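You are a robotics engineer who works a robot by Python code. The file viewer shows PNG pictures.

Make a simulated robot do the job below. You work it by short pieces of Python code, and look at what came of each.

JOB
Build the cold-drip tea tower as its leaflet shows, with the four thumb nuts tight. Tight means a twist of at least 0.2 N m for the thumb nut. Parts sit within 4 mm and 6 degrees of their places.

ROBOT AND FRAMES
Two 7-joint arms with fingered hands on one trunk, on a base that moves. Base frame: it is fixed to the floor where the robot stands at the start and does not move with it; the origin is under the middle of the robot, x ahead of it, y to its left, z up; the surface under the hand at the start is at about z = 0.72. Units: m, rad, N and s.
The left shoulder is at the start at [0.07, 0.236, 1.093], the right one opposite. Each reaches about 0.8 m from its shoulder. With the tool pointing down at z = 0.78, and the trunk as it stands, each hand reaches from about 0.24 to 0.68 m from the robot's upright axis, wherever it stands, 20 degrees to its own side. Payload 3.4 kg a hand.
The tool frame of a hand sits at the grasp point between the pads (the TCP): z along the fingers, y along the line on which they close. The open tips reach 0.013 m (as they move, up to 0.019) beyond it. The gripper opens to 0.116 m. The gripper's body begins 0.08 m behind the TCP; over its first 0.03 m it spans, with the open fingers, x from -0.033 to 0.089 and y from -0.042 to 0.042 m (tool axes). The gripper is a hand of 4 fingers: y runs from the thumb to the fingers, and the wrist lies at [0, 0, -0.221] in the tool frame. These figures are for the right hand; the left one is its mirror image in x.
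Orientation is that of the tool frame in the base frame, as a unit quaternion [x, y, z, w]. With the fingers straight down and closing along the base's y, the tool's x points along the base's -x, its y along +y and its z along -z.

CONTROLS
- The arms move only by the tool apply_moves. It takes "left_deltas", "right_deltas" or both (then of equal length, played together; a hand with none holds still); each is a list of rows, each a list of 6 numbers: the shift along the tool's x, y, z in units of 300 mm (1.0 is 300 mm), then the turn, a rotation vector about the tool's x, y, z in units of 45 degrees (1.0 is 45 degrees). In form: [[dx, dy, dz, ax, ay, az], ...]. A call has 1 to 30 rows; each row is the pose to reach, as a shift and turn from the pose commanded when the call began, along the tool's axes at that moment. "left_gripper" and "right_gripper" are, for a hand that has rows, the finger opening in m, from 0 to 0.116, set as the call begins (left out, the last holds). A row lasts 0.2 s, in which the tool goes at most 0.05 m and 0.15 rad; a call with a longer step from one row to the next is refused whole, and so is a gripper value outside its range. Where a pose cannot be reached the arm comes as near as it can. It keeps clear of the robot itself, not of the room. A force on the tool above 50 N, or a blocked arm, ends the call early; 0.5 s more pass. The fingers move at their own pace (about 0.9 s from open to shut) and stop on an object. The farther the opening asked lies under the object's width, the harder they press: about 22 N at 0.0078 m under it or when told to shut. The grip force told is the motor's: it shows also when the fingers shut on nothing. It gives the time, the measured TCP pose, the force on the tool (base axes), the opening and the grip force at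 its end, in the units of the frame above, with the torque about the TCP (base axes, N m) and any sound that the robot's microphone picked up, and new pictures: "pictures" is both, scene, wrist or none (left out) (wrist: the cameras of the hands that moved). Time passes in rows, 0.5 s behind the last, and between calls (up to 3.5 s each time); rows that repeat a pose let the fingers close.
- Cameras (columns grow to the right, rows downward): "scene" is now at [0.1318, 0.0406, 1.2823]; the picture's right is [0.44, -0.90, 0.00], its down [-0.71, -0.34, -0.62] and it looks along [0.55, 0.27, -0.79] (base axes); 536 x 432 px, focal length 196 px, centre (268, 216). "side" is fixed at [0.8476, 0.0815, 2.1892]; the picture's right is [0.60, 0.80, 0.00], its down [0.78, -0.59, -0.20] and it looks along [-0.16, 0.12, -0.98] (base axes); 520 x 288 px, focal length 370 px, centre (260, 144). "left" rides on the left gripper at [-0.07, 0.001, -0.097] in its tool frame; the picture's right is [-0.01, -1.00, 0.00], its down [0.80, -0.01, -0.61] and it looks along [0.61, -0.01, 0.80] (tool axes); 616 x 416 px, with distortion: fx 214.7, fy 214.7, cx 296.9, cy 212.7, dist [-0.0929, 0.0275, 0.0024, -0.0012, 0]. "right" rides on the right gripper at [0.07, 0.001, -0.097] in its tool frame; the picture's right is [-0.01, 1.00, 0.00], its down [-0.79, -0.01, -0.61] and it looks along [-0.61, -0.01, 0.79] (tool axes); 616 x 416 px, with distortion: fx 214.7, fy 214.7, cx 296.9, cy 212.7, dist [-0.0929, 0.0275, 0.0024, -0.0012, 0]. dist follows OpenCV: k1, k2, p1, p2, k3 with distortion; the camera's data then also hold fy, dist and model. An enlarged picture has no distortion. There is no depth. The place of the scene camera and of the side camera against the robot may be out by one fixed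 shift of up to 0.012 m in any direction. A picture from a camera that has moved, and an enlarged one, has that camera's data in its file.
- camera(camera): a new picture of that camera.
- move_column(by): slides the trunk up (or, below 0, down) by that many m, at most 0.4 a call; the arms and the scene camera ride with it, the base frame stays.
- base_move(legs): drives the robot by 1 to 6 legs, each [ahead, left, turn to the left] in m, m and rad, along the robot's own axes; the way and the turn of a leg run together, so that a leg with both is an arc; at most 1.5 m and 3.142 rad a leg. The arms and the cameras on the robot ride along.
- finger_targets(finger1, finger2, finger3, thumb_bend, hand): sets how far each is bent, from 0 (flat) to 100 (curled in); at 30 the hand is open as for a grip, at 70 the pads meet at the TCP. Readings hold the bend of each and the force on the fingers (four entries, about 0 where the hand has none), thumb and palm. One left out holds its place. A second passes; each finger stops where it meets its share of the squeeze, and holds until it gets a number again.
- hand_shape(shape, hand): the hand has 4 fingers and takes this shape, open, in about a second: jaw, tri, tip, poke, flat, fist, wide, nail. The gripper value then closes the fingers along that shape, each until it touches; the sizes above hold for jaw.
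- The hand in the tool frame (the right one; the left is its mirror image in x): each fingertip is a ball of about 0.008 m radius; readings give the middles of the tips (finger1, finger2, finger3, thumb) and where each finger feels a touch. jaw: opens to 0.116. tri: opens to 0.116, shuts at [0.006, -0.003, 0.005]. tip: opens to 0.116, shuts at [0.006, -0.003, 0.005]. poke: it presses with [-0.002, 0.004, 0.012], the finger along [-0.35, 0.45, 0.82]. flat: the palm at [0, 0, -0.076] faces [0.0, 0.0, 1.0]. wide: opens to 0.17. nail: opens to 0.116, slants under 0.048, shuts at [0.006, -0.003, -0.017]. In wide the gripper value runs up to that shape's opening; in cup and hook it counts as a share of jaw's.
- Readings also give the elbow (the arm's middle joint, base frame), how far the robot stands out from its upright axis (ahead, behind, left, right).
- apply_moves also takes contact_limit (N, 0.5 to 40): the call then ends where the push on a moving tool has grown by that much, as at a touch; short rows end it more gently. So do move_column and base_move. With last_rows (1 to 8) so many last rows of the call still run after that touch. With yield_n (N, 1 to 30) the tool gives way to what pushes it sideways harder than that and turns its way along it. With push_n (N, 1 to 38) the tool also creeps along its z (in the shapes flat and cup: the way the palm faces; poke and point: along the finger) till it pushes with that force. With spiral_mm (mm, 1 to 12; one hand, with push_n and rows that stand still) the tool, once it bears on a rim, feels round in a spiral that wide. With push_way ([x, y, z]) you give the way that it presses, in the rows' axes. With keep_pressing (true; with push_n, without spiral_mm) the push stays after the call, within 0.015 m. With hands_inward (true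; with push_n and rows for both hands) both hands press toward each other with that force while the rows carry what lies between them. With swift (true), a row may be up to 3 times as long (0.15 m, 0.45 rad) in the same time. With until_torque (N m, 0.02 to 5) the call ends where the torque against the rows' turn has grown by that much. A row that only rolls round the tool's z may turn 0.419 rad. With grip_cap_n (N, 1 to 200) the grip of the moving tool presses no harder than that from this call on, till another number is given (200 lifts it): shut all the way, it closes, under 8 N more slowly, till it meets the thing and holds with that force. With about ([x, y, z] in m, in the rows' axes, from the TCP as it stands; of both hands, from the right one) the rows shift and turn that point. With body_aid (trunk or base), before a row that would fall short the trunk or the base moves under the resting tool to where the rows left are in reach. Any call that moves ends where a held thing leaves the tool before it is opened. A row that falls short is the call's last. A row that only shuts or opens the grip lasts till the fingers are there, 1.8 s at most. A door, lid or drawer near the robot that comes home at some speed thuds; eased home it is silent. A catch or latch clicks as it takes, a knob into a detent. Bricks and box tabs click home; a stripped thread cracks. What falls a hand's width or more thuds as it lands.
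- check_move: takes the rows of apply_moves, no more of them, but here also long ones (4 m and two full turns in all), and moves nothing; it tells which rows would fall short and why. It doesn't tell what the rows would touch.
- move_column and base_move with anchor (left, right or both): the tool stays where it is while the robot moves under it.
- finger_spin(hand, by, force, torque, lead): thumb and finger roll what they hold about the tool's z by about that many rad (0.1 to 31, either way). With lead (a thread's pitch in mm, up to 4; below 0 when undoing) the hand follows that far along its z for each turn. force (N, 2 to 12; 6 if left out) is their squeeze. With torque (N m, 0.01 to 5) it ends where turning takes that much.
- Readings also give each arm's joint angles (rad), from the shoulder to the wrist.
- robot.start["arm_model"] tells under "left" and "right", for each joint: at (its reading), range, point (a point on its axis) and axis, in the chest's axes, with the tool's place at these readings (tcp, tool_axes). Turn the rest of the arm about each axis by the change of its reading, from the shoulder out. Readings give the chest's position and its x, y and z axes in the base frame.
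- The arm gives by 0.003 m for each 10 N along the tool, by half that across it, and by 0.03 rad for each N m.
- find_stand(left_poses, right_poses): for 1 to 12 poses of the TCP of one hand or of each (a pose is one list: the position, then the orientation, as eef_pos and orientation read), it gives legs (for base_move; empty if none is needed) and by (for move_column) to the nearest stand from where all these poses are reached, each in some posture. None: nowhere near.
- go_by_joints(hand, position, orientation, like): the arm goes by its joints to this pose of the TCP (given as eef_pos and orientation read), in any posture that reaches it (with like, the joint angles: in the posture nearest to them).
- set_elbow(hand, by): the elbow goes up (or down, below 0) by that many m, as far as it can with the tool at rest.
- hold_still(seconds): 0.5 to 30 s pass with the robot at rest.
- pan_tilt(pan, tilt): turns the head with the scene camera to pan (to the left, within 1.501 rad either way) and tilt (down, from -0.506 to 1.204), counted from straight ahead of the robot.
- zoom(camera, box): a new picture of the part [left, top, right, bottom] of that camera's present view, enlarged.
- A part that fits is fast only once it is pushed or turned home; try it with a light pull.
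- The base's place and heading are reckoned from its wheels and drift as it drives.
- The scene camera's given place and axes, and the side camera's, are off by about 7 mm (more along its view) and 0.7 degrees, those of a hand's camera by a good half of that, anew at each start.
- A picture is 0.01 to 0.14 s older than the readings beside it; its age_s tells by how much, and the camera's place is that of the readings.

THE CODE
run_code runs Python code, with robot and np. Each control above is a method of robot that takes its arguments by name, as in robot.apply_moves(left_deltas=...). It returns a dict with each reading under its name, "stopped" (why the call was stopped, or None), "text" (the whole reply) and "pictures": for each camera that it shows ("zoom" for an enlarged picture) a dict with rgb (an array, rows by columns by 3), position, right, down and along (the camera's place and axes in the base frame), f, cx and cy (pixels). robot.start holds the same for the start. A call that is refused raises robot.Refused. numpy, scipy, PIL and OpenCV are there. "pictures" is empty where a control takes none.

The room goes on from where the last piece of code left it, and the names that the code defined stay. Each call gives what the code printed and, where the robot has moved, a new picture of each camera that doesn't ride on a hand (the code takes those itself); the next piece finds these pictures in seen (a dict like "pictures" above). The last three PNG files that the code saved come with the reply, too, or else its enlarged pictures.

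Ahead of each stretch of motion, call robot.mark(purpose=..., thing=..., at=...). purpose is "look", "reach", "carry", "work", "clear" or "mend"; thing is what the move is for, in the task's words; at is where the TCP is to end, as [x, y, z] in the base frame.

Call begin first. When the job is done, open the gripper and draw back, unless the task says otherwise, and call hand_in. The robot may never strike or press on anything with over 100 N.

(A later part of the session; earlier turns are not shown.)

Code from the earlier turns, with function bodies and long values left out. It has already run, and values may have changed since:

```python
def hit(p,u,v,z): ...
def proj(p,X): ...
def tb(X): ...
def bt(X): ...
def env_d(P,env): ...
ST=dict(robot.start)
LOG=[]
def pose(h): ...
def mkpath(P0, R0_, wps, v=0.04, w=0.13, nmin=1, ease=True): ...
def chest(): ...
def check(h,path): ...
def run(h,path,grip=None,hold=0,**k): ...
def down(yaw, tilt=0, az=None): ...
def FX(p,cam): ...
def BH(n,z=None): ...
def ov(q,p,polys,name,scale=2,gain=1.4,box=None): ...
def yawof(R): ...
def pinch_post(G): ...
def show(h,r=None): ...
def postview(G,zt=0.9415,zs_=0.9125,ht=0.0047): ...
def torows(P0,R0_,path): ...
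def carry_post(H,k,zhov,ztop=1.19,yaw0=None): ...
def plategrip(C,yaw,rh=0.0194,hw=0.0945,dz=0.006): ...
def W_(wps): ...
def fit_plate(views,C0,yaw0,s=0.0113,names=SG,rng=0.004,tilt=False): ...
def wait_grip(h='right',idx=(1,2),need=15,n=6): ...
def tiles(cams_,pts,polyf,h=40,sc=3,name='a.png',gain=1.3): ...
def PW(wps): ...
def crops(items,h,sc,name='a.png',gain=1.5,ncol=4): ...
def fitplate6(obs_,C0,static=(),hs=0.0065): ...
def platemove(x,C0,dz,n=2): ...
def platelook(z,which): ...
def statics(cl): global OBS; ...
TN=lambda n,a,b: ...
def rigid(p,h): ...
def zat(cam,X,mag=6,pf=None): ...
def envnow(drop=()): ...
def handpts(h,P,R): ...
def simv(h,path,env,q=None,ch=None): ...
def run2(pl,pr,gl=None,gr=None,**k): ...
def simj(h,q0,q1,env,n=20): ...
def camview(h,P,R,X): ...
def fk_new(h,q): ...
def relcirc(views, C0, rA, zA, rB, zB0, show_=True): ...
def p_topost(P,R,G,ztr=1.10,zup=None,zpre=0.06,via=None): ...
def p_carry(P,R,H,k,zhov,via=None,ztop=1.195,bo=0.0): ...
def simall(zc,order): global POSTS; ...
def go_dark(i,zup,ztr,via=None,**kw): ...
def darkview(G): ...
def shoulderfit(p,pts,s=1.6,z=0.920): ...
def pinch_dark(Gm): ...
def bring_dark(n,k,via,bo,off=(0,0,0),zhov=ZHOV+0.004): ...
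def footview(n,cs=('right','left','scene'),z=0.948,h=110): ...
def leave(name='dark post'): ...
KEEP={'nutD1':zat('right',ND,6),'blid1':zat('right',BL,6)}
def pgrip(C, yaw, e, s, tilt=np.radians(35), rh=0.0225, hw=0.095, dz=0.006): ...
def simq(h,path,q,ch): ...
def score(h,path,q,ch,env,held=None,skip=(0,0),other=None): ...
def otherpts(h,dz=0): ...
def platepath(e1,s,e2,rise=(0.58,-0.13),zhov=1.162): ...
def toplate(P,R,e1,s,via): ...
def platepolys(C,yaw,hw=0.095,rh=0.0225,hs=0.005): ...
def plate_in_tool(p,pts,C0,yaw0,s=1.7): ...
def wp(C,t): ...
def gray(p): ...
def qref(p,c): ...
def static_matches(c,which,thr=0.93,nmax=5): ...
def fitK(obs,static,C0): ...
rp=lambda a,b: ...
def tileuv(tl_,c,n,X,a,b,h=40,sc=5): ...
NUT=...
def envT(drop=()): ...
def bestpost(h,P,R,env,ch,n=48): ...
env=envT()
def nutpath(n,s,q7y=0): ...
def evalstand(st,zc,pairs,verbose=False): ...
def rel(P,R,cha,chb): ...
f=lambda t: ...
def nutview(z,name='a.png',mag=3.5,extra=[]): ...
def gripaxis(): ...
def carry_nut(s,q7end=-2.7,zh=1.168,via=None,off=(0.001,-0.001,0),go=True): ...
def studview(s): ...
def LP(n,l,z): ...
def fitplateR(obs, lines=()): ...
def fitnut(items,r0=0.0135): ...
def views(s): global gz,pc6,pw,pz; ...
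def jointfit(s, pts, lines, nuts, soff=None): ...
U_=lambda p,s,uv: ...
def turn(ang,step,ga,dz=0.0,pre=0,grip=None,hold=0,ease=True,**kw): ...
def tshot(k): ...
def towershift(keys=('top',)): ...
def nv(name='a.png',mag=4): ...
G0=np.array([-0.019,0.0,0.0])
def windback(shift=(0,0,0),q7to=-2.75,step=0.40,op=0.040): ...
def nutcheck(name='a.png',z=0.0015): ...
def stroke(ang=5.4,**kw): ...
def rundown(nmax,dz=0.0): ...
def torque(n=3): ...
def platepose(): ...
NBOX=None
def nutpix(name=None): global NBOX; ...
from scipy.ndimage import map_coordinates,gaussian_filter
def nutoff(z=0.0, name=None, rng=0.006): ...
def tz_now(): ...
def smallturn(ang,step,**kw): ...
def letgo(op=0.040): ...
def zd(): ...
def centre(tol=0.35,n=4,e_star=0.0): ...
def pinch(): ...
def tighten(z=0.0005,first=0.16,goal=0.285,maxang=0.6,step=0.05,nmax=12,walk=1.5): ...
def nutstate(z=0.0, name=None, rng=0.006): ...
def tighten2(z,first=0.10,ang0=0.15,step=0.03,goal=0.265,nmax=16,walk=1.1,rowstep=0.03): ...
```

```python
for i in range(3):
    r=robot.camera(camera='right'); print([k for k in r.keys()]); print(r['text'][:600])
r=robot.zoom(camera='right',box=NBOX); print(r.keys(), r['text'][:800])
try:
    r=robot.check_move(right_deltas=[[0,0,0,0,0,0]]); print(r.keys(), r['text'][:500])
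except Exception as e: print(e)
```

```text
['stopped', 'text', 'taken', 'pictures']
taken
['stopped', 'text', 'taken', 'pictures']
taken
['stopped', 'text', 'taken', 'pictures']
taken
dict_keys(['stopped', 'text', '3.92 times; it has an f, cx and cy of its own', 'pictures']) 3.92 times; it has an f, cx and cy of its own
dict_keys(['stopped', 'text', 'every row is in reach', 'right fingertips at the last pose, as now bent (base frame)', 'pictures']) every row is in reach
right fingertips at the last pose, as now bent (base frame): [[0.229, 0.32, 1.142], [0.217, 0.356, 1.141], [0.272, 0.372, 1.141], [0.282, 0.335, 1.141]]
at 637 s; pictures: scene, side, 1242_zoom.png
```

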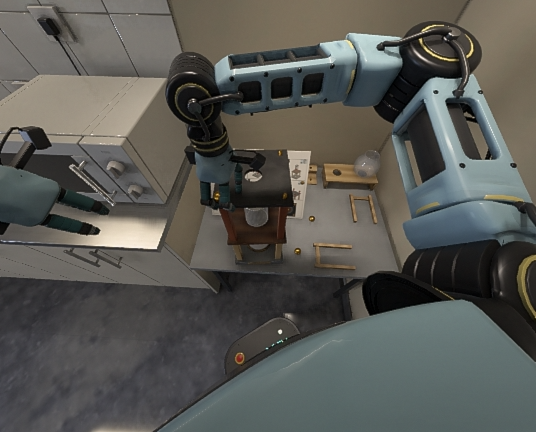

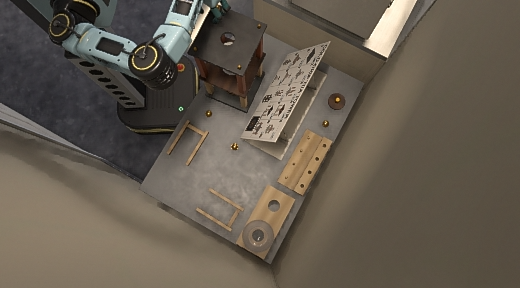

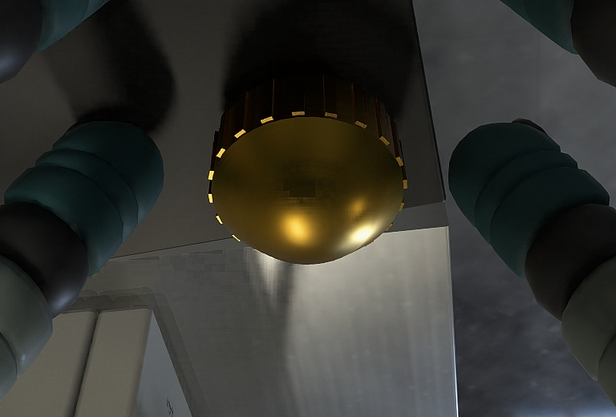

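```python
from scipy.optimize import least_squares
RTICK=0.0138
def tickfit(z,name=None,box=None,pic=None,free_r=False,rng=0.006,gx=-0.019):
    if pic is None:
        P,R=pose('right'); p=rigid(robot.zoom(camera='right',box=NBOX if box is None else box)['pictures']['zoom'],'right')
    else: P,R,p=pic
    q=FX(p,'right'); im=np.asarray(p['rgb']).astype(float); g=gaussian_filter(np.log(im[...,0]+im[...,1]+25),0.8)
    t=np.linspace(-1.15,1.15,60); c=np.c_[np.cos(t),np.sin(t),0*t]
    def sc(ex,ey):
        C=np.array([gx+ex,ey,z]); a=proj(q,P+(C+c*0.0132)@R.T)-0.5; b=proj(q,P+(C+c*0.01375)@R.T)-0.5
        d=map_coordinates(g,a[:,::-1].T,order=1)-map_coordinates(g,b[:,::-1].T,order=1); return np.mean(np.sqrt(np.abs(d)))
    G=np.arange(-rng,rng+1e-9,0.0004); S=np.array([[sc(a,b) for b in G[3:-3]] for a in G]); i,j=np.unravel_index(S.argmax(),S.shape); e0=np.array([G[i],G[3+j]])
    hp=gaussian_filter(g,1.0)-gaussian_filter(g,4.0)
    def pts(v,r=RTICK,lim=1.75):
        a=v[3]+np.arange(-6,7)*np.pi/10; return a,P+(np.array([gx+v[0],v[1],v[2]])+r*np.c_[np.cos(a),np.sin(a),0*a])@R.T
    best=max(((map_coordinates(hp,(proj(q,pts([e0[0]+dx,e0[1]+dy,z,ph])[1][2:-2])-0.5)[:,::-1].T,order=1).mean(),dx,dy,ph) for dx in np.arange(-6,7,2)*1e-4 for dy in np.arange(-4,5,2)*1e-4 for ph in np.arange(-0.157,0.157,0.015)))
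    v=np.array([e0[0]+best[1],e0[1]+best[2],z,best[3]])
    for it in range(3):
        a,X=pts(v); uv=proj(q,X)-0.5; ob=[]; ks=[]
        for k,(uu,vv) in enumerate(uv):
            i0,j0=int(round(vv)),int(round(uu)); h_=7
            if min(i0,j0)<h_ or i0>=hp.shape[0]-h_ or j0>=hp.shape[1]-h_: continue
            W=hp[i0-h_:i0+h_+1,j0-h_:j0+h_+1]; yy,xx=np.mgrid[i0-h_:i0+h_+1,j0-h_:j0+h_+1]; W=W*((xx-uu)**2+(yy-vv)**2<h_**2); m=W.max()
            if m<0.12: continue
            W=np.clip(W-0.45*m,0,None); ob.append([(W*xx).sum()/W.sum(),(W*yy).sum()/W.sum()]); ks.append(k)
        ob=np.array(ob)
        if len(ks)<5: return dict(e=(e0*1000).round(2),z=z,n=len(ks),rms=9,ph=0,pt=0,pic=(P,R,p))
        f=lambda v_:np.r_[((proj(q,pts(v_)[1][ks])-0.5)-ob).ravel(),(v_[2]-z)/0.001*0.35]
        s=least_squares(f,v,x_scale=[1e-3,1e-3,1e-3,0.05],loss='soft_l1',f_scale=0.5); v=s.x
    yaw=np.arctan2(R[1,0],R[0,0]); 
    if name: ov(q,p,[y_[None] for y_ in pts(v)[1][ks]],name,1.4,1.4)
    return dict(e=(v[:2]*1000).round(2),z=round(float(v[2]),5),n=len(ks),rms=round(float(np.sqrt(np.mean(s.fun[:-1]**2))),2),ph=round(float((v[3]-yaw)%(np.pi/10)),3),pt=round(float(v[3]),3),pic=(P,R,p))
def tf(d): return {k:v for k,v in d.items() if k!='pic'}
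for r_ in (0.0137,0.0138,0.0139):
    RTICK=r_; tickfit.__defaults__; d=tickfit(zd(),name='a.png'); print(r_,tf(d),zd())
```

```text
0.0137 {'e': array([2.99, 0.05]), 'z': -0.00099, 'n': 13, 'rms': 0.41, 'ph': 0.255, 'pt': -0.094} 0.001000000000000112
0.0138 {'e': array([2.41, 0.05]), 'z': -0.00037, 'n': 13, 'rms': 0.41, 'ph': 0.255, 'pt': -0.094} 0.001000000000000112
0.0139 {'e': array([1.82, 0.05]), 'z': 0.00027, 'n': 13, 'rms': 0.41, 'ph': 0.255, 'pt': -0.094} 0.001000000000000112
at 637 s; pictures: a.png
```

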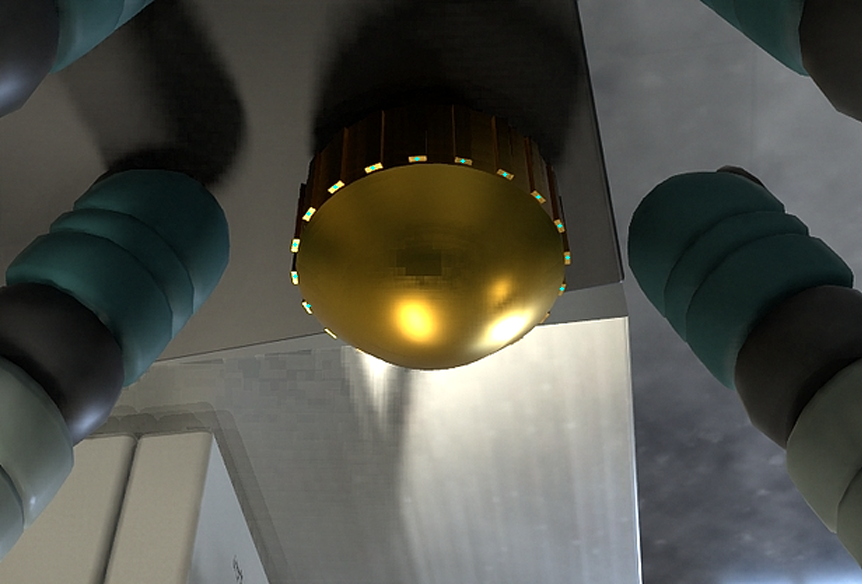

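```python
P,R=pose('right'); X=P+R@np.array([-0.018,0,0.003])
ps=zat('scene',X,6); pl=zat('left',X,6)
from PIL import Image
Image.fromarray(np.asarray(ps['rgb'])).resize((536*2,432*2),Image.LANCZOS).save('a.png'); Image.fromarray(np.asarray(pl['rgb'])).resize((616*2,416*2),Image.LANCZOS).save('b.png')
print(ps['position'],pl['position'],ps['f'],pl['f'],X)
```

```text
[0.038  0.1306 1.4832] [0.1024 0.5102 1.3184] 1178.0 1125.7 [0.2443 0.3633 1.1434]
at 637 s; pictures: a.png, b.png
```

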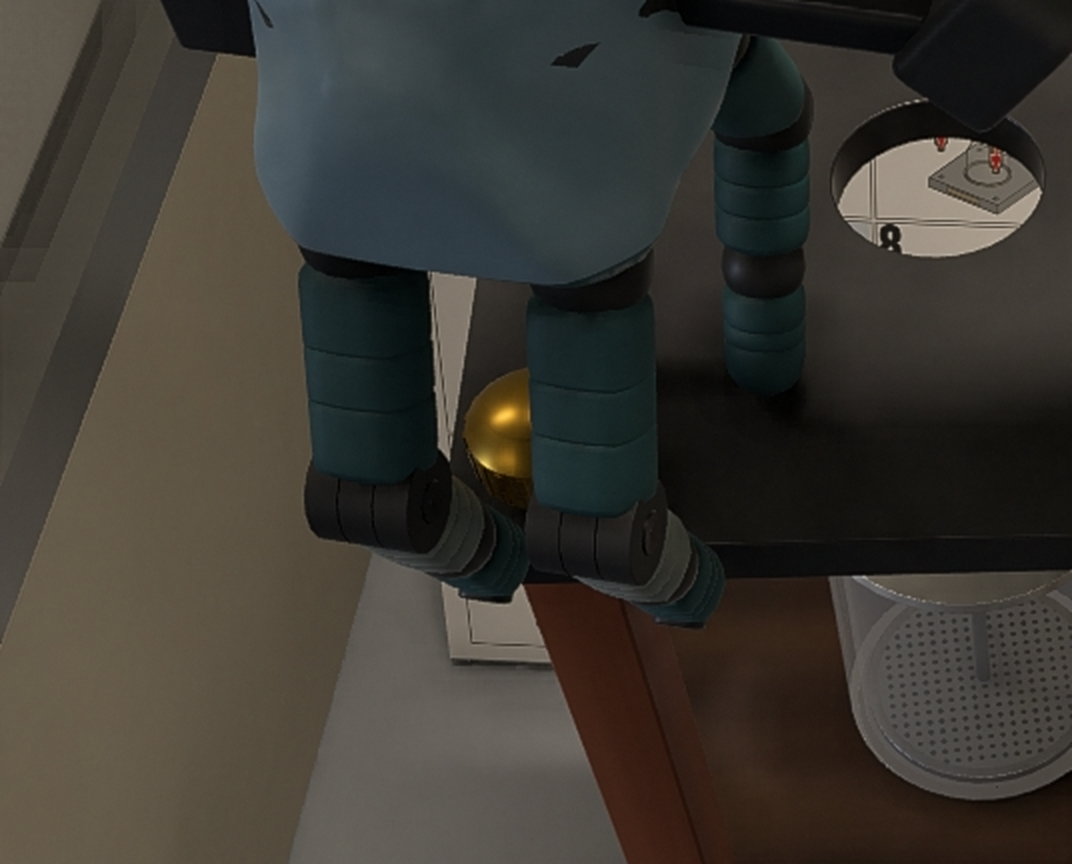

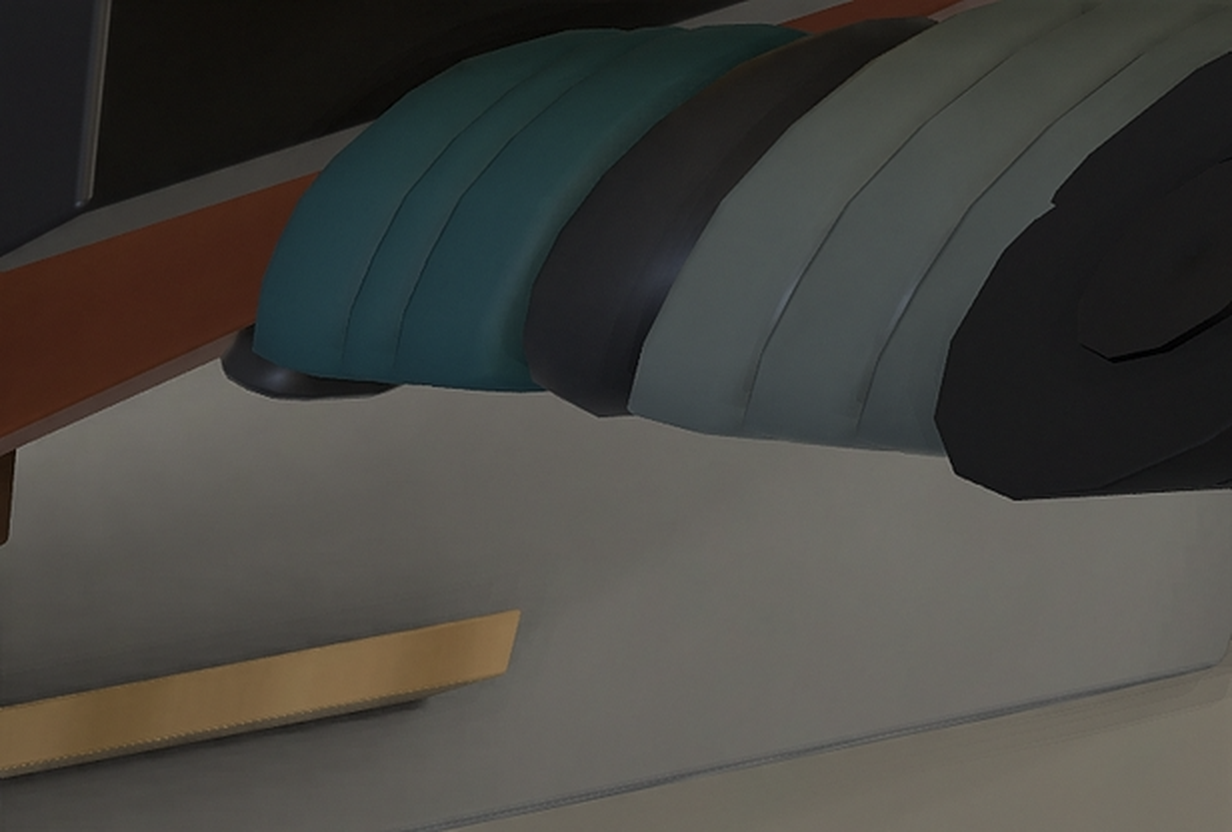

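```python
for s in LOG:
    if 451<s['clock']<456 or abs(s['clock']-619.4)<0.1 or abs(s['clock']-553.3)<0.1:
        print('\n'.join(l for l in s['text'].split('\n') if not l.startswith('left') and not l.startswith('chest') and not l.startswith('head') and not l.startswith('stands') and not l.startswith('trunk'))); print()
print(KEEP.keys())
```

```text
clock: 451.6
right_eef_pos: [0.5711, 0.0807, 0.7332]
right_orientation: [0.736, 0.677, -0.002, -0.002]
right_wrist_force: [0.2, -0.8, 0.1]
right_ft_torque: [-0.02, 0.03, 0.03]
right_finger_gap: 0.0226
right_grip_force: 0.0
right_shape: tip
right_bend: [63.0, 63.0, 62.0, 62.0]
right_finger forces: [0.0, 0.2, 0.0, 0.0, 0.1, 0.1]
right_fingertips: [[0.0191, 0.0189, 0.0053], [-0.0186, 0.0194, 0.0046], [-0.0185, -0.019, 0.0056], [0.0192, -0.0188, 0.0043]]
right_joint angles: [1.007, 1.009, -2.075, 0.97, -1.169, 0.604, -2.248]
right_elbow: [0.4243, -0.037, 1.2002]
right joints allow a turn about the tool's z of: [5.411, -0.698]
robot x, y, heading: [-0.0631, 0.0492, 0.981]
stopped in row 6 (right hand): the force on the tool changed by as much as was asked; the commanded pose now lies on the row's line, as far along as the tool got

clock: 453.4
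right_eef_pos: [0.5718, 0.0792, 0.7342]
right_orientation: [0.736, 0.677, -0.002, -0.002]
right_wrist_force: [-0.2, -0.3, -0.1]
right_ft_torque: [0.0, 0.01, 0.0]
right_finger_gap: 0.0
right_grip_force: 18.4
right_shape: tip
right_bend: [72.0, 72.0, 72.0, 75.0]
right_finger forces: [0.0, 0.1, 0.0, 0.0, 0.0, 0.0]
right_fingertips: [[0.0197, 0.003, 0.0035], [-0.019, 0.0026, 0.0029], [-0.019, -0.0031, 0.0041], [0.0192, -0.0035, 0.0019]]
right_joint angles: [1.007, 1.007, -2.073, 0.97, -1.169, 0.604, -2.246]
right_elbow: [0.4282, -0.0354, 1.2001]
right joints allow a turn about the tool's z of: [5.411, -0.698]
robot x, y, heading: [-0.0631, 0.0492, 0.981]

clock: 455.4
right_eef_pos: [0.5731, 0.0976, 0.7342]
right_orientation: [0.736, 0.677, -0.002, -0.002]
right_wrist_force: [0.3, -0.4, 1.1]
right_ft_torque: [0.03, -0.04, 0.0]
right_finger_gap: 0.0412
right_grip_force: 0.0
right_shape: tip
right_bend: [56.0, 56.0, 56.0, 56.0]
right_finger forces: [2.3, 2.4, 0.0, 0.1, 0.0, 0.0]
right_fingertips: [[0.0188, 0.0289, 0.004], [-0.0187, 0.0278, 0.0037], [-0.0196, -0.0277, 0.0032], [0.0192, -0.0278, 0.004]]
right_touch: [[0.0125, 0.0262, 0.0041], [-0.0112, 0.0279, 0.004], -, -]
right_joint angles: [1.011, 0.962, -2.065, 0.929, -1.168, 0.628, -2.236]
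right_elbow: [0.4261, -0.0265, 1.1946]
right joints allow a turn about the tool's z of: [5.411, -0.698]
robot x, y, heading: [-0.0631, 0.0492, 0.981]

clock: 553.3
right_eef_pos: [0.2329, 0.3218, 1.1492]
right_orientation: [-0.556, 0.831, -0.003, 0.004]
right_wrist_force: [-0.3, 0.2, -0.7]
right_ft_torque: [-0.02, 0.02, 0.02]
right_finger_gap: 0.0
right_grip_force: 13.8
right_shape: tip
right_bend: [71.0, 71.0, 72.0, 70.0]
right_finger forces: [0.0, 0.0, 0.0, 0.0, 0.1, 0.0]
right_fingertips: [[0.0188, 0.006, 0.005], [-0.0189, 0.006, 0.004], [-0.0178, -0.004, 0.0031], [0.019, -0.004, 0.0036]]
right_joint angles: [2.023, 0.648, -1.819, 2.023, -1.241, 1.456, 2.681]
right_elbow: [0.4105, 0.0747, 1.3983]
right joints allow a turn about the tool's z of: [0.349, -5.76]
robot x, y, heading: [-0.0631, 0.0492, 0.981]

clock: 619.4
right_eef_pos: [0.2389, 0.3435, 1.1468]
right_orientation: [-0.613, 0.79, -0.004, -0.003]
right_wrist_force: [-1.6, -4.0, 4.0]
right_ft_torque: [0.07, -0.02, 0.09]
right_finger_gap: 0.0001
right_grip_force: 21.8
right_shape: tip
right_bend: [71.0, 71.0, 72.0, 70.0]
right_finger forces: [0.0, 0.0, 0.0, 0.0, 0.0, 0.1]
right_fingertips: [[0.0182, 0.0064, 0.0046], [-0.0187, 0.006, 0.004], [-0.019, -0.0044, 0.0032], [0.019, -0.0031, 0.0044]]
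right_joint angles: [1.937, 0.599, -1.759, 1.906, -1.272, 1.503, 2.498]
right_elbow: [0.4062, 0.0901, 1.3826]
right joints allow a turn about the tool's z of: [0.524, -5.411]
robot x, y, heading: [-0.0631, 0.0492, 0.981]

dict_keys(['nutD1', 'blid1', 'nutD2', 'blid2', 'glR', 'glS', 'glD'])
at 637 s; pictures: none, as the robot has not moved
```

```python
P,R=pose('right'); q0=np.array(ST['right_joint angles']); y0=yawof(R); print(y0,q0)
def pickpath(N,yaw,via,zh=0.775,v=0.04,w=0.28):
    # yaw is unwrapped from the present one
    P,R=pose('right'); y0=yawof(R); dy=yaw-y0; f=lambda t:down(y0+dy*t); wp=lambda X,t:(np.asarray(X)-f(t)@G0,f(t))
    X0=P+R@G0; a=tb(N)
    w1=[wp(np.r_[X0[:2],1.185],0.0)]+[wp(bt(v_[:3]),v_[3]) for v_ in via]+[wp(np.r_[N[:2],0.83],1),wp(np.r_[N[:2],zh],1)]
    return mkpath(P,R,w1,v=v,w=w)
for nm in 'AC':
    N=NUT[nm]; print(nm,tb(N))
    for yaw in np.arange(-np.pi,np.pi,0.35):
        Rk=down(yaw); Pk=np.r_[N[:2],0.7345]-Rk@G0
        Hh,hr=handpts('right',Pk,Rk); D=env_d(tb(Hh),{k:v for k,v in env.items() if k!='table'})-hr[:,None]
        print('  yaw %.2f hand %.3f'%(yaw,D.min()), np.unravel_index(D.argmin(),D.shape)[0], [k for k in env if k!='table'][np.unravel_index(D.argmin(),D.shape)[1]])
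```

```text
1.8502455525759078 [ 1.885  0.618 -1.707  1.888 -1.304  1.55   1.948]
A [ 0.5813 -0.0748  0.7343]
  yaw -3.14 hand -0.009 7 leaflet
  yaw -2.79 hand -0.002 9 leaflet
  yaw -2.44 hand -0.013 9 leaflet
  yaw -2.09 hand -0.016 5 leaflet
  yaw -1.74 hand -0.014 5 leaflet
  yaw -1.39 hand 0.010 5 leaflet
  yaw -1.04 hand -0.001 10 leaflet
  yaw -0.69 hand -0.014 10 leaflet
  yaw -0.34 hand -0.003 8 leaflet
  yaw 0.01 hand -0.009 8 leaflet
  yaw 0.36 hand 0.005 8 leaflet
  yaw 0.71 hand 0.019 8 leaflet
  yaw 1.06 hand 0.030 10 cradle
  yaw 1.41 hand 0.028 10 cradle
  yaw 1.76 hand 0.031 10 cradle
  yaw 2.11 hand 0.028 7 leaflet
  yaw 2.46 hand 0.012 7 leaflet
  yaw 2.81 hand -0.003 7 leaflet
C [ 0.4193 -0.004   0.7343]
  yaw -3.14 hand 0.014 7 tower
  yaw -2.79 hand 0.009 7 tower
  yaw -2.44 hand 0.002 9 tower
  yaw -2.09 hand -0.004 9 tower
  yaw -1.74 hand -0.025 5 tower
  yaw -1.39 hand -0.041 5 tower
  yaw -1.04 hand -0.046 5 tower
  yaw -0.69 hand -0.032 5 tower
  yaw -0.34 hand -0.005 5 tower
  yaw 0.01 hand -0.004 10 tower
  yaw 0.36 hand 0.003 10 tower
  yaw 0.71 hand 0.009 8 tower
  yaw 1.06 hand 0.015 8 tower
  yaw 1.41 hand 0.023 9 cradle
  yaw 1.76 hand 0.021 6 tower
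  yaw 2.11 hand 0.019 6 tower
  yaw 2.46 hand 0.021 6 tower
  yaw 2.81 hand 0.022 10 cradle
at 637 s; pictures: none, as the robot has not moved
```

```python
NA=NUT['A']+np.array([0.001,-0.001,0])
pth=pickpath(NA,1.35+2*np.pi,[(0.44,0.08,1.195,0.25),(0.52,-0.08,1.15,0.5),(0.565,-0.095,0.98,0.8)],zh=0.772)
rs,qe=score('right',pth,q0,chest(),env,skip=(2,1),other=otherpts('left')); print(len(pth),rs,qe.round(2))
rows=torows(*pose('right'),pth); print(np.round(rows[::3],2))
```

```text
25 {'arm': 0.068, 'hand': 0.055, 'mar': -1.984, 'self': 0.117, 'err': 0.0, 'other': 0.135} [ 1.08  0.99 -1.94  1.09 -1.44  0.76 -4.99]
[[ 0.    0.   -0.08  0.   -0.01 -0.  ]
 [ 0.15 -0.13 -0.15  0.02 -0.02 -0.91]
 [ 0.43 -0.37 -0.15  0.02 -0.01 -1.94]
 [ 0.71 -0.57 -0.08  0.03 -0.   -2.98]
 [ 0.84 -0.67  0.05  0.04  0.01 -4.02]
 [ 0.88 -0.7   0.32  0.04  0.04 -5.07]
 [ 0.89 -0.74  0.64  0.04  0.08 -6.11]
 [ 0.88 -0.81  0.99  0.01  0.22 -7.15]
 [ 0.87 -0.82  1.26 -0.01  0.3  -7.36]]
at 637 s; pictures: none, as the robot has not moved
```

```python
pth=pickpath(NA,1.95,[(0.44,0.08,1.195,0.25),(0.52,-0.08,1.15,0.5),(0.565,-0.095,0.98,0.8)],zh=0.772,w=0.13)
rs,qe=score('right',pth,q0,chest(),env,skip=(2,1),other=otherpts('left')); c=check('right',pth); print(len(pth),rs,qe.round(2),c)
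if rs['arm']>0.02 and rs['hand']>0.015 and rs['mar']>0.05 and 'every row' in c:
    robot.mark(purpose='reach',thing='thumb nut',at=[float(x_) for x_ in pth[-1][0]-[0,0,0.037]])
    run('right',pth,grip=0.040,grip_cap_n=14); show('right'); print(pose('right')[0]-pth[-1][0])
    p=nutview(0.7338)
```

```text
22 {'arm': 0.056, 'hand': 0.035, 'mar': 0.184, 'self': 0.117, 'err': 0.0, 'other': 0.135} [ 1.14  0.94 -2.06  1.02 -1.31  0.73  0.62] every row is in reach
right t=642.5 stop: None | P [0.5663 0.158  0.7712] tb [ 0.5806 -0.0925  0.7712] z [-0.005  0.003 -1.   ] yaw 1.943 F [-0.1, 0.7, -0.1] T [-0.03, -0.01, -0.01] gap 0.0397 ff [0.0, 0.1, 0.0, 0.0, 0.0, 0.0] q [ 1.14  0.94 -2.06  1.02 -1.31  0.73  0.63] elbow [ 0.39 -0.19  1.21] chestz 1.3009 []
[-0.0013  0.0024 -0.0008]
at 642 s; pictures: scene, side, a.png
```

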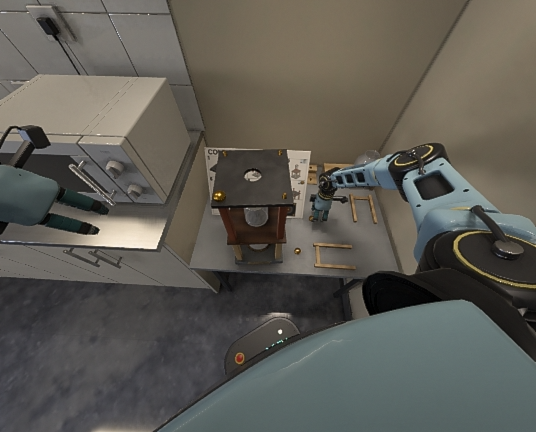

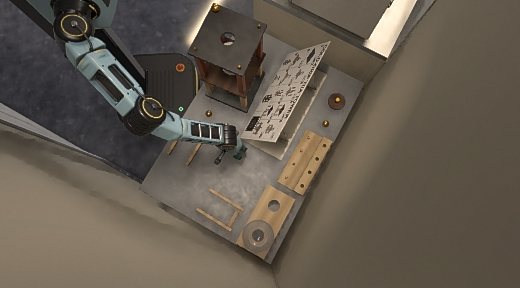

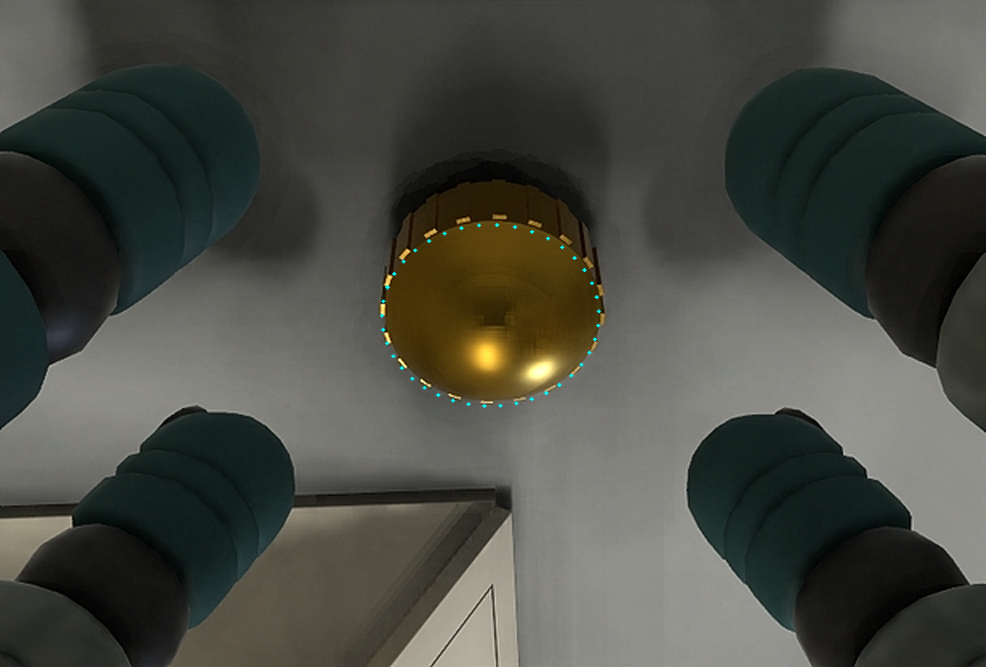

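```python
RTICK=0.0139
P,R=pose('right'); pz=zat('right',P+R@np.array([-0.019,0,0.037]),5); d=tickfit(0.037,pic=(P,R,rigid(pz,'right')),name='b.png'); print(tf(d))
Xn=P+R@np.r_[-0.019+d['e'][0]*1e-3,d['e'][1]*1e-3,d['z']]; print(Xn)
Rk=down(yawof(R)); Pk=np.r_[Xn[:2],0.7350]-Rk@G0
pth=mkpath(P,R,[(Pk+[0,0,0.012],Rk),(Pk,Rk)],v=0.012)
run('right',pth); show('right'); d=tickfit(0.0005,name='a.png'); print(tf(d)); CAL=[(ST['clock'],pose('right')[0][2],tf(d))]
```

```text
{'e': array([2. , 0.2]), 'z': 0.03615, 'n': 13, 'rms': 0.36, 'ph': 0.309, 'pt': 0.054}
[0.5597 0.1739 0.7351]
right t=643.8 stop: None | P [0.5686 0.1556 0.7351] tb [ 0.5817 -0.0956  0.7351] z [ 0.006 -0.002 -1.   ] yaw 1.945 F [-0.1, -0.1, 0.2] T [0.0, 0.0, -0.01] gap 0.0397 ff [0.0, 0.0, 0.0, 0.0, 0.0, 0.1] q [ 1.02  0.83 -2.01  0.82 -1.22  0.7   0.53] elbow [ 0.38 -0.17  1.18] chestz 1.3009 []
{'e': array([-0.22,  0.66]), 'z': 9e-05, 'n': 13, 'rms': 0.33, 'ph': 0.312, 'pt': 0.058}
at 644 s; pictures: scene, side, b.png, a.png
```

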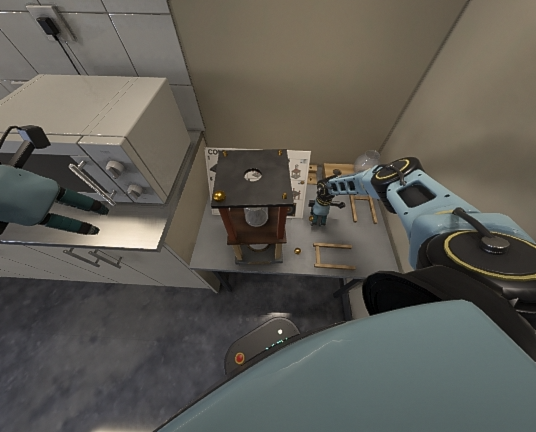

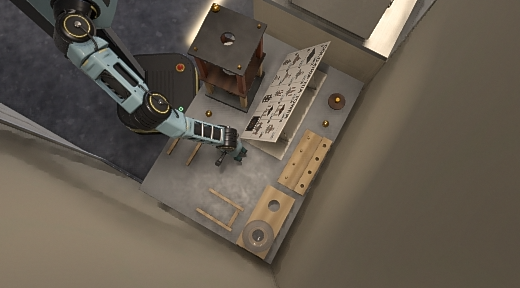

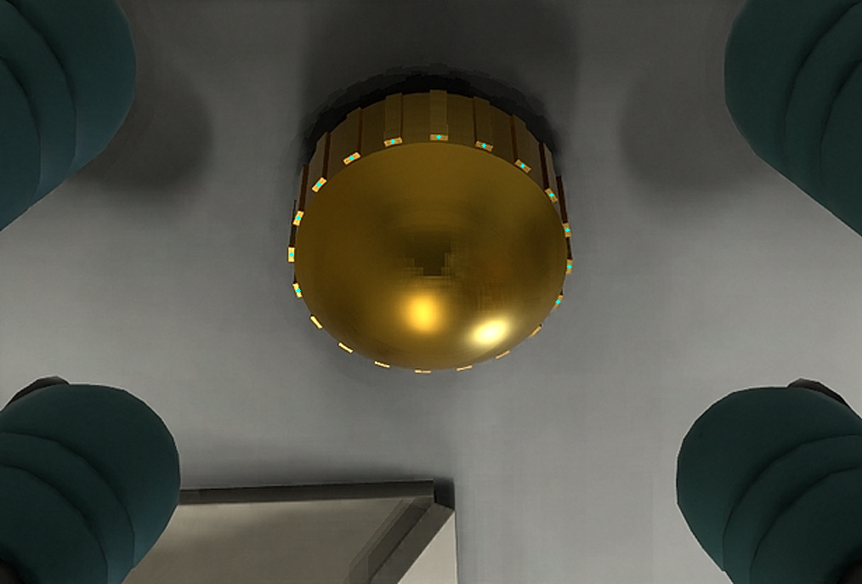

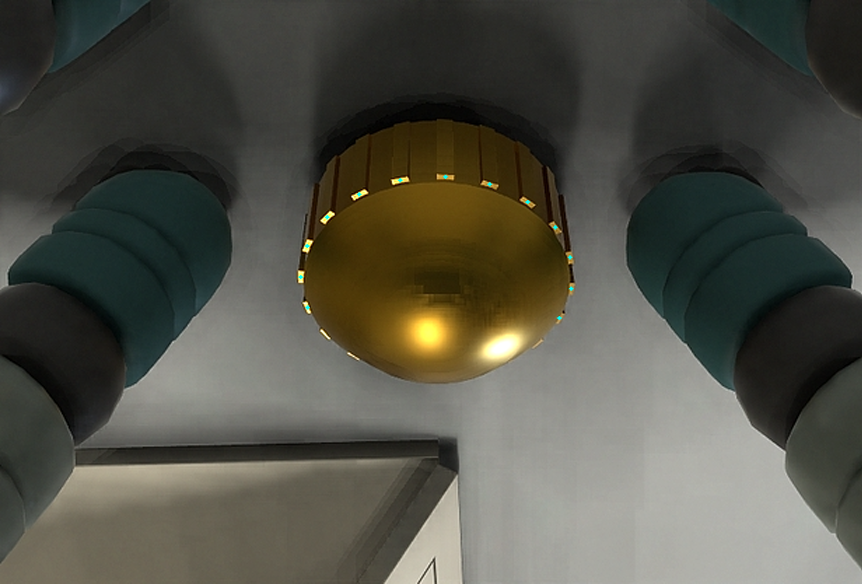

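```python
P,R=pose('right'); run('right',[(P,R)],grip=0.0,grip_cap_n=14); print(wait_grip(need=8)); show('right')
TE=[]
def rec(name=None):
    d=tickfit(rec.z,name=name); rec.z=d['z'] if d['rms']<1 else rec.z; t=ST.get('right_touch'); 
    if t and t[1] and t[2]: TE.append((ST['clock'],d['e'][0],d['e'][1],d['z'],t[1][0],t[2][0],ST['right_finger forces'][1],tz_now()))
    return d
rec.z=0.0003; print(tf(rec('a.png')),ST['right_touch'])
carry_nut('br',go=False)
```

```text
True
right t=648.9 stop: None | P [0.5686 0.1555 0.7349] tb [ 0.5817 -0.0957  0.7349] z [ 0.006 -0.002 -1.   ] yaw 1.945 F [0.0, 1.0, 0.0] T [0.04, 0.03, 0.01] gap 0.0076 ff [0.0, 11.7, 11.7, 0.0, 0.0, 0.0] q [ 1.02  0.83 -2.01  0.82 -1.23  0.7   0.53] elbow [ 0.38 -0.17  1.18] chestz 1.3009 []
{'e': array([ 0.97, -1.03]), 'z': 0.00673, 'n': 11, 'rms': 1.78, 'ph': 0.044, 'pt': -0.21} [None, [-0.0196, 0.0123, 0.0037], [-0.0176, -0.0141, 0.0044], None]
{'arm': 0.078, 'hand': 0.04, 'mar': 0.296, 'self': 0.135, 'err': 0.0, 'other': 0.269} [ 1.89  0.94 -1.72  1.66 -1.37  1.67 -2.7 ] 37 dyaw 4.02 every row is in reach
0 [ 1.03  0.84 -2.02  0.85 -1.24  0.7   0.55] E [ 0.39 -0.17  1.19] arm 0.078 leaflet11 hand 0.037 leaflet7 err 0.000 self 0.135
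7 [ 1.55  1.26 -2.05  1.47 -1.52  1.06  0.3 ] E [ 0.37 -0.25  1.28] arm 0.111 kplate11 hand 0.070 leaflet7 err 0.000 self 0.171
14 [ 1.77  1.28 -1.94  1.53 -1.51  1.39 -0.56] E [ 0.37 -0.26  1.31] arm 0.112 rightwall5 hand 0.092 kplate7 err 0.000 self 0.173
21 [ 1.93  1.11 -1.82  1.49 -1.42  1.66 -1.31] E [ 0.39 -0.22  1.35] arm 0.149 rightwall5 hand 0.055 post_br9 err 0.000 self 0.160
28 [ 1.94  0.98 -1.75  1.54 -1.37  1.71 -2.02] E [ 0.4  -0.19  1.36] arm 0.180 rightwall5 hand 0.068 post_br9 err 0.000 self 0.150
35 [ 1.91  0.93 -1.7   1.65 -1.36  1.7  -2.7 ] E [ 0.4  -0.17  1.36] arm 0.193 rightwall5 hand 0.071 post_br8 err 0.000 self 0.146
36 [ 1.89  0.94 -1.72  1.66 -1.37  1.67 -2.7 ] E [ 0.4  -0.18  1.35] arm 0.191 post_br11 hand 0.058 post_br8 err 0.000 self 0.147
MIN arm 0.078 hand 0.035 jointmargin 0.30
at 651 s; pictures: scene, side, a.png
```

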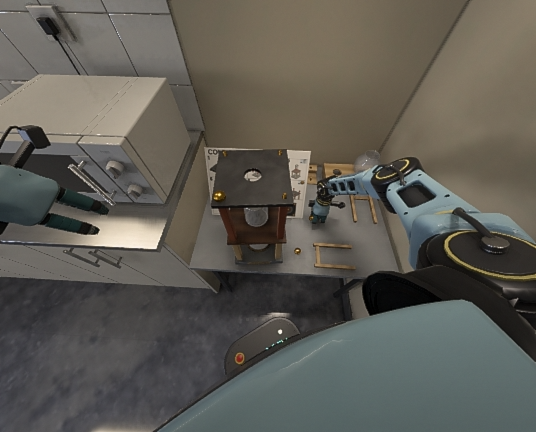

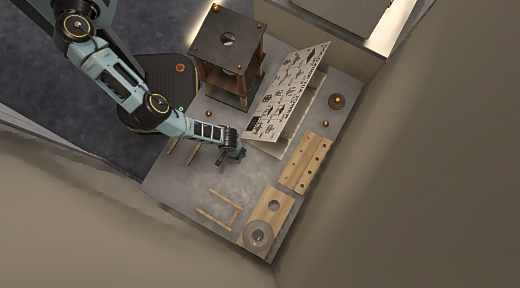

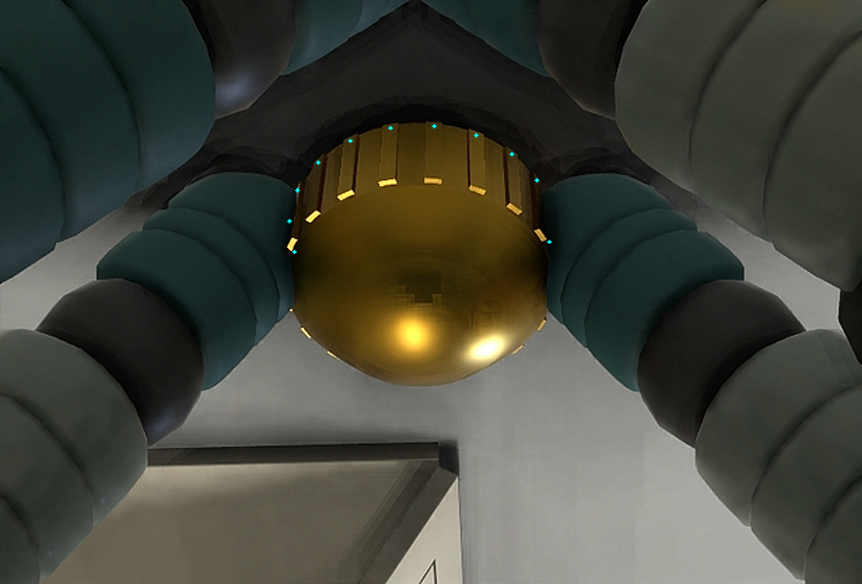

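```python
def tickfit(z,name=None,box=None,pic=None,fixz=False,rng=0.005,gx=-0.019,e0=(0,0)):
    if pic is None:
        P,R=pose('right'); p=rigid(robot.zoom(camera='right',box=NBOX if box is None else box)['pictures']['zoom'],'right')
    else: P,R,p=pic
    q=FX(p,'right'); im=np.asarray(p['rgb']).astype(float); g=np.log(im[...,0]+im[...,1]+25)
    hp=gaussian_filter(g,1.2)-gaussian_filter(g,4.0); hs=gaussian_filter(g,2.0)-gaussian_filter(g,4.5)
    def pts(v):
        a=v[3]+np.arange(-6,7)*np.pi/10; return a,P+(np.array([gx+v[0],v[1],v[2]])+RTICK*np.c_[np.cos(a),np.sin(a),0*a])@R.T
    EX,EY,PH=np.meshgrid(np.arange(-rng,rng+1e-9,0.0003)+e0[0]*1e-3,np.arange(-rng*0.7,rng*0.7,0.0003)+e0[1]*1e-3,np.arange(-0.157,0.157,0.02),indexing='ij')
    a=PH[...,None]+np.arange(-4,5)*np.pi/10
    X=np.stack([gx+EX[...,None]+RTICK*np.cos(a),EY[...,None]+RTICK*np.sin(a),z+0*a],-1).reshape(-1,3)
    uv=proj(q,P+X@R.T)-0.5; S=np.sqrt(np.clip(map_coordinates(hs,uv[:,::-1].T,order=1),0,None)).reshape(a.shape).mean(-1); k=np.unravel_index(S.argmax(),S.shape)
    v=np.array([EX[k],EY[k],z,PH[k]])
    for it in range(3):
        a,X=pts(v); uv=proj(q,X)-0.5; ob=[]; ks=[]
        for k,(uu,vv) in enumerate(uv):
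            i0,j0=int(round(vv)),int(round(uu)); h_=7
            if min(i0,j0)<h_ or i0>=hp.shape[0]-h_ or j0>=hp.shape[1]-h_: continue
            if fixz and abs(a[k])>1.15: continue
            W=hp[i0-h_:i0+h_+1,j0-h_:j0+h_+1]; yy,xx=np.mgrid[i0-h_:i0+h_+1,j0-h_:j0+h_+1]; W=W*((xx-uu)**2+(yy-vv)**2<h_**2); m=W.max()
            if m<0.12: continue
            W=np.clip(W-0.45*m,0,None); ob.append([(W*xx).sum()/W.sum(),(W*yy).sum()/W.sum()]); ks.append(k)
        ob=np.array(ob)
        if len(ks)<4: return dict(e=(v[:2]*1000).round(2),z=z,n=len(ks),rms=9,ph=0,pt=0,pic=(P,R,p))
        f=lambda v_:np.r_[((proj(q,pts(v_)[1][ks])-0.5)-ob).ravel(),(v_[2]-z)/0.001*(30 if fixz else 0.2)]
        s=least_squares(f,v,x_scale=[1e-3,1e-3,1e-3,0.05],loss='soft_l1',f_scale=0.5); v=s.x
    yaw=np.arctan2(R[1,0],R[0,0]); 
    if name: ov(q,p,[y_[None] for y_ in pts(v)[1][ks]],name,1.4,1.4)
    return dict(e=(v[:2]*1000).round(2),z=round(float(v[2]),5),n=len(ks),rms=round(float(np.sqrt(np.mean(s.fun[:-1]**2))),2),ph=round(float((v[3]-yaw)%(np.pi/10)),3),pt=round(float(v[3]),3),pic=(P,R,p))
TE=[]
def rec(name=None,fixz=True):
    d=tickfit(rec.z,name=name,fixz=fixz); t=ST.get('right_touch')
    if not fixz and d['rms']<0.8: rec.z=d['z']
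    if t and t[1] and t[2]: TE.append((ST['clock'],d['e'][0],d['e'][1],d['z'],t[1][0],t[2][0],ST['right_finger forces'][1],tz_now()))
    return d
rec.z=0.0001; print(tf(rec('a.png')),tf(tickfit(rec.z)))
carry_nut('br')
print(tf(rec('b.png')),tf(tickfit(rec.z)))
```

```text
{'e': array([-0.65, -1.16]), 'z': 0.0001, 'n': 7, 'rms': 0.37, 'ph': 0.046, 'pt': 0.106} {'e': array([ 0.2, -1. ]), 'z': -0.00094, 'n': 12, 'rms': 1.19, 'ph': 0.033, 'pt': 0.093}
{'arm': 0.078, 'hand': 0.04, 'mar': 0.296, 'self': 0.135, 'err': 0.0, 'other': 0.269} [ 1.89  0.94 -1.72  1.66 -1.37  1.67 -2.7 ] 37 dyaw 4.02 every row is in reach
right t=664.3 stop: None | P [0.4308 0.3134 1.1666] tb [0.5222 0.1053 1.1666] z [-0.001 -0.006 -1.   ] yaw -0.317 F [-0.4, -0.3, -1.2] T [-0.01, -0.01, -0.01] gap 0.0076 ff [0.0, 11.8, 11.7, 0.0, 0.0, 0.0] q [ 1.87  0.94 -1.7   1.66 -1.39  1.67 -2.69] elbow [ 0.4  -0.17  1.36] chestz 1.306 []
err [-0.0005  0.002  -0.0014] [[0.019, 0.004, 0.0043], [-0.0189, 0.0178, 0.0037], [-0.0193, -0.0189, 0.0046], [0.0189, -0.0061, 0.0042]]
{'e': array([-1.67, -1.95]), 'z': 0.0001, 'n': 6, 'rms': 1.88, 'ph': 0.255, 'pt': -0.062} {'e': array([ 0.45, -1.36]), 'z': -0.00233, 'n': 9, 'rms': 1.92, 'ph': 0.235, 'pt': -0.083}
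at 666 s; pictures: scene, side, a.png, b.png
```

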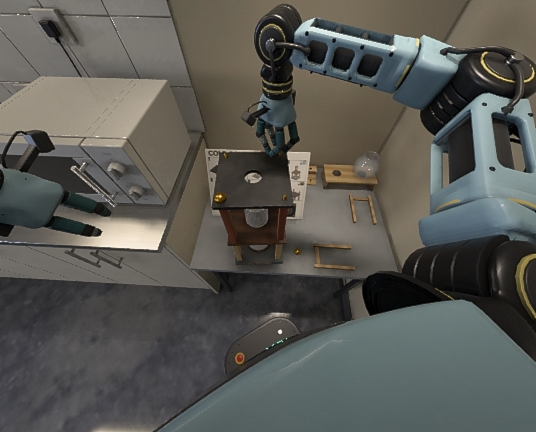

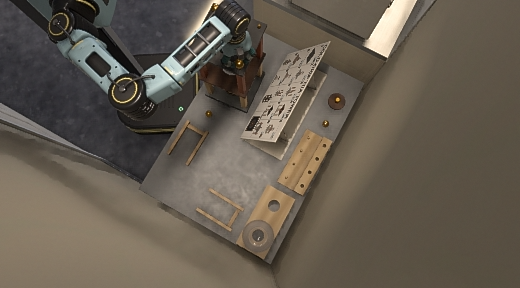

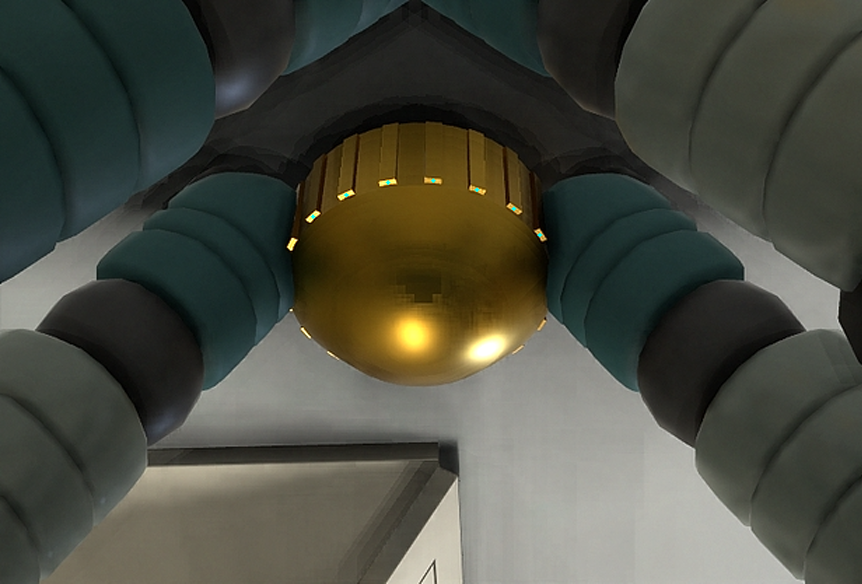

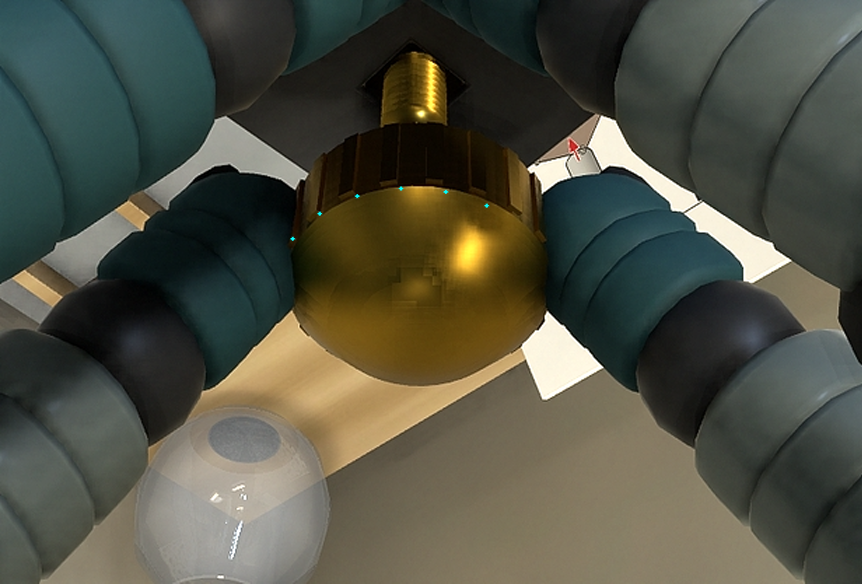

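```python
TE.pop()
P,R=pose('right'); p=rigid(robot.zoom(camera='right',box=NBOX)['pictures']['zoom'],'right'); q=FX(p,'right')
for zp in (1.1310,1.1320):
    A_=[R.T@(hit(q,a/1.4,b/1.4,zp)-P) for a,b in ((362,87),(468,87),(412,40))]; print(zp,np.round(A_,4),'centre',((A_[0]+A_[1])/2).round(4))
print('nominal stud in tool',(R.T@(BH('br',1.142)-P)).round(4))
views('br')
```

```text
1.131 [[-0.019  -0.0085  0.0357]
 [-0.0189  0.0049  0.0356]
 [-0.012  -0.0022  0.0356]] centre [-0.0189 -0.0018  0.0356]
1.132 [[-0.0183 -0.0085  0.0347]
 [-0.0182  0.0048  0.0346]
 [-0.0114 -0.0021  0.0346]] centre [-0.0183 -0.0018  0.0346]
nominal stud in tool [-0.0189 -0.0015  0.0246]
at 671 s; pictures: a.png, c.png, b.png
```

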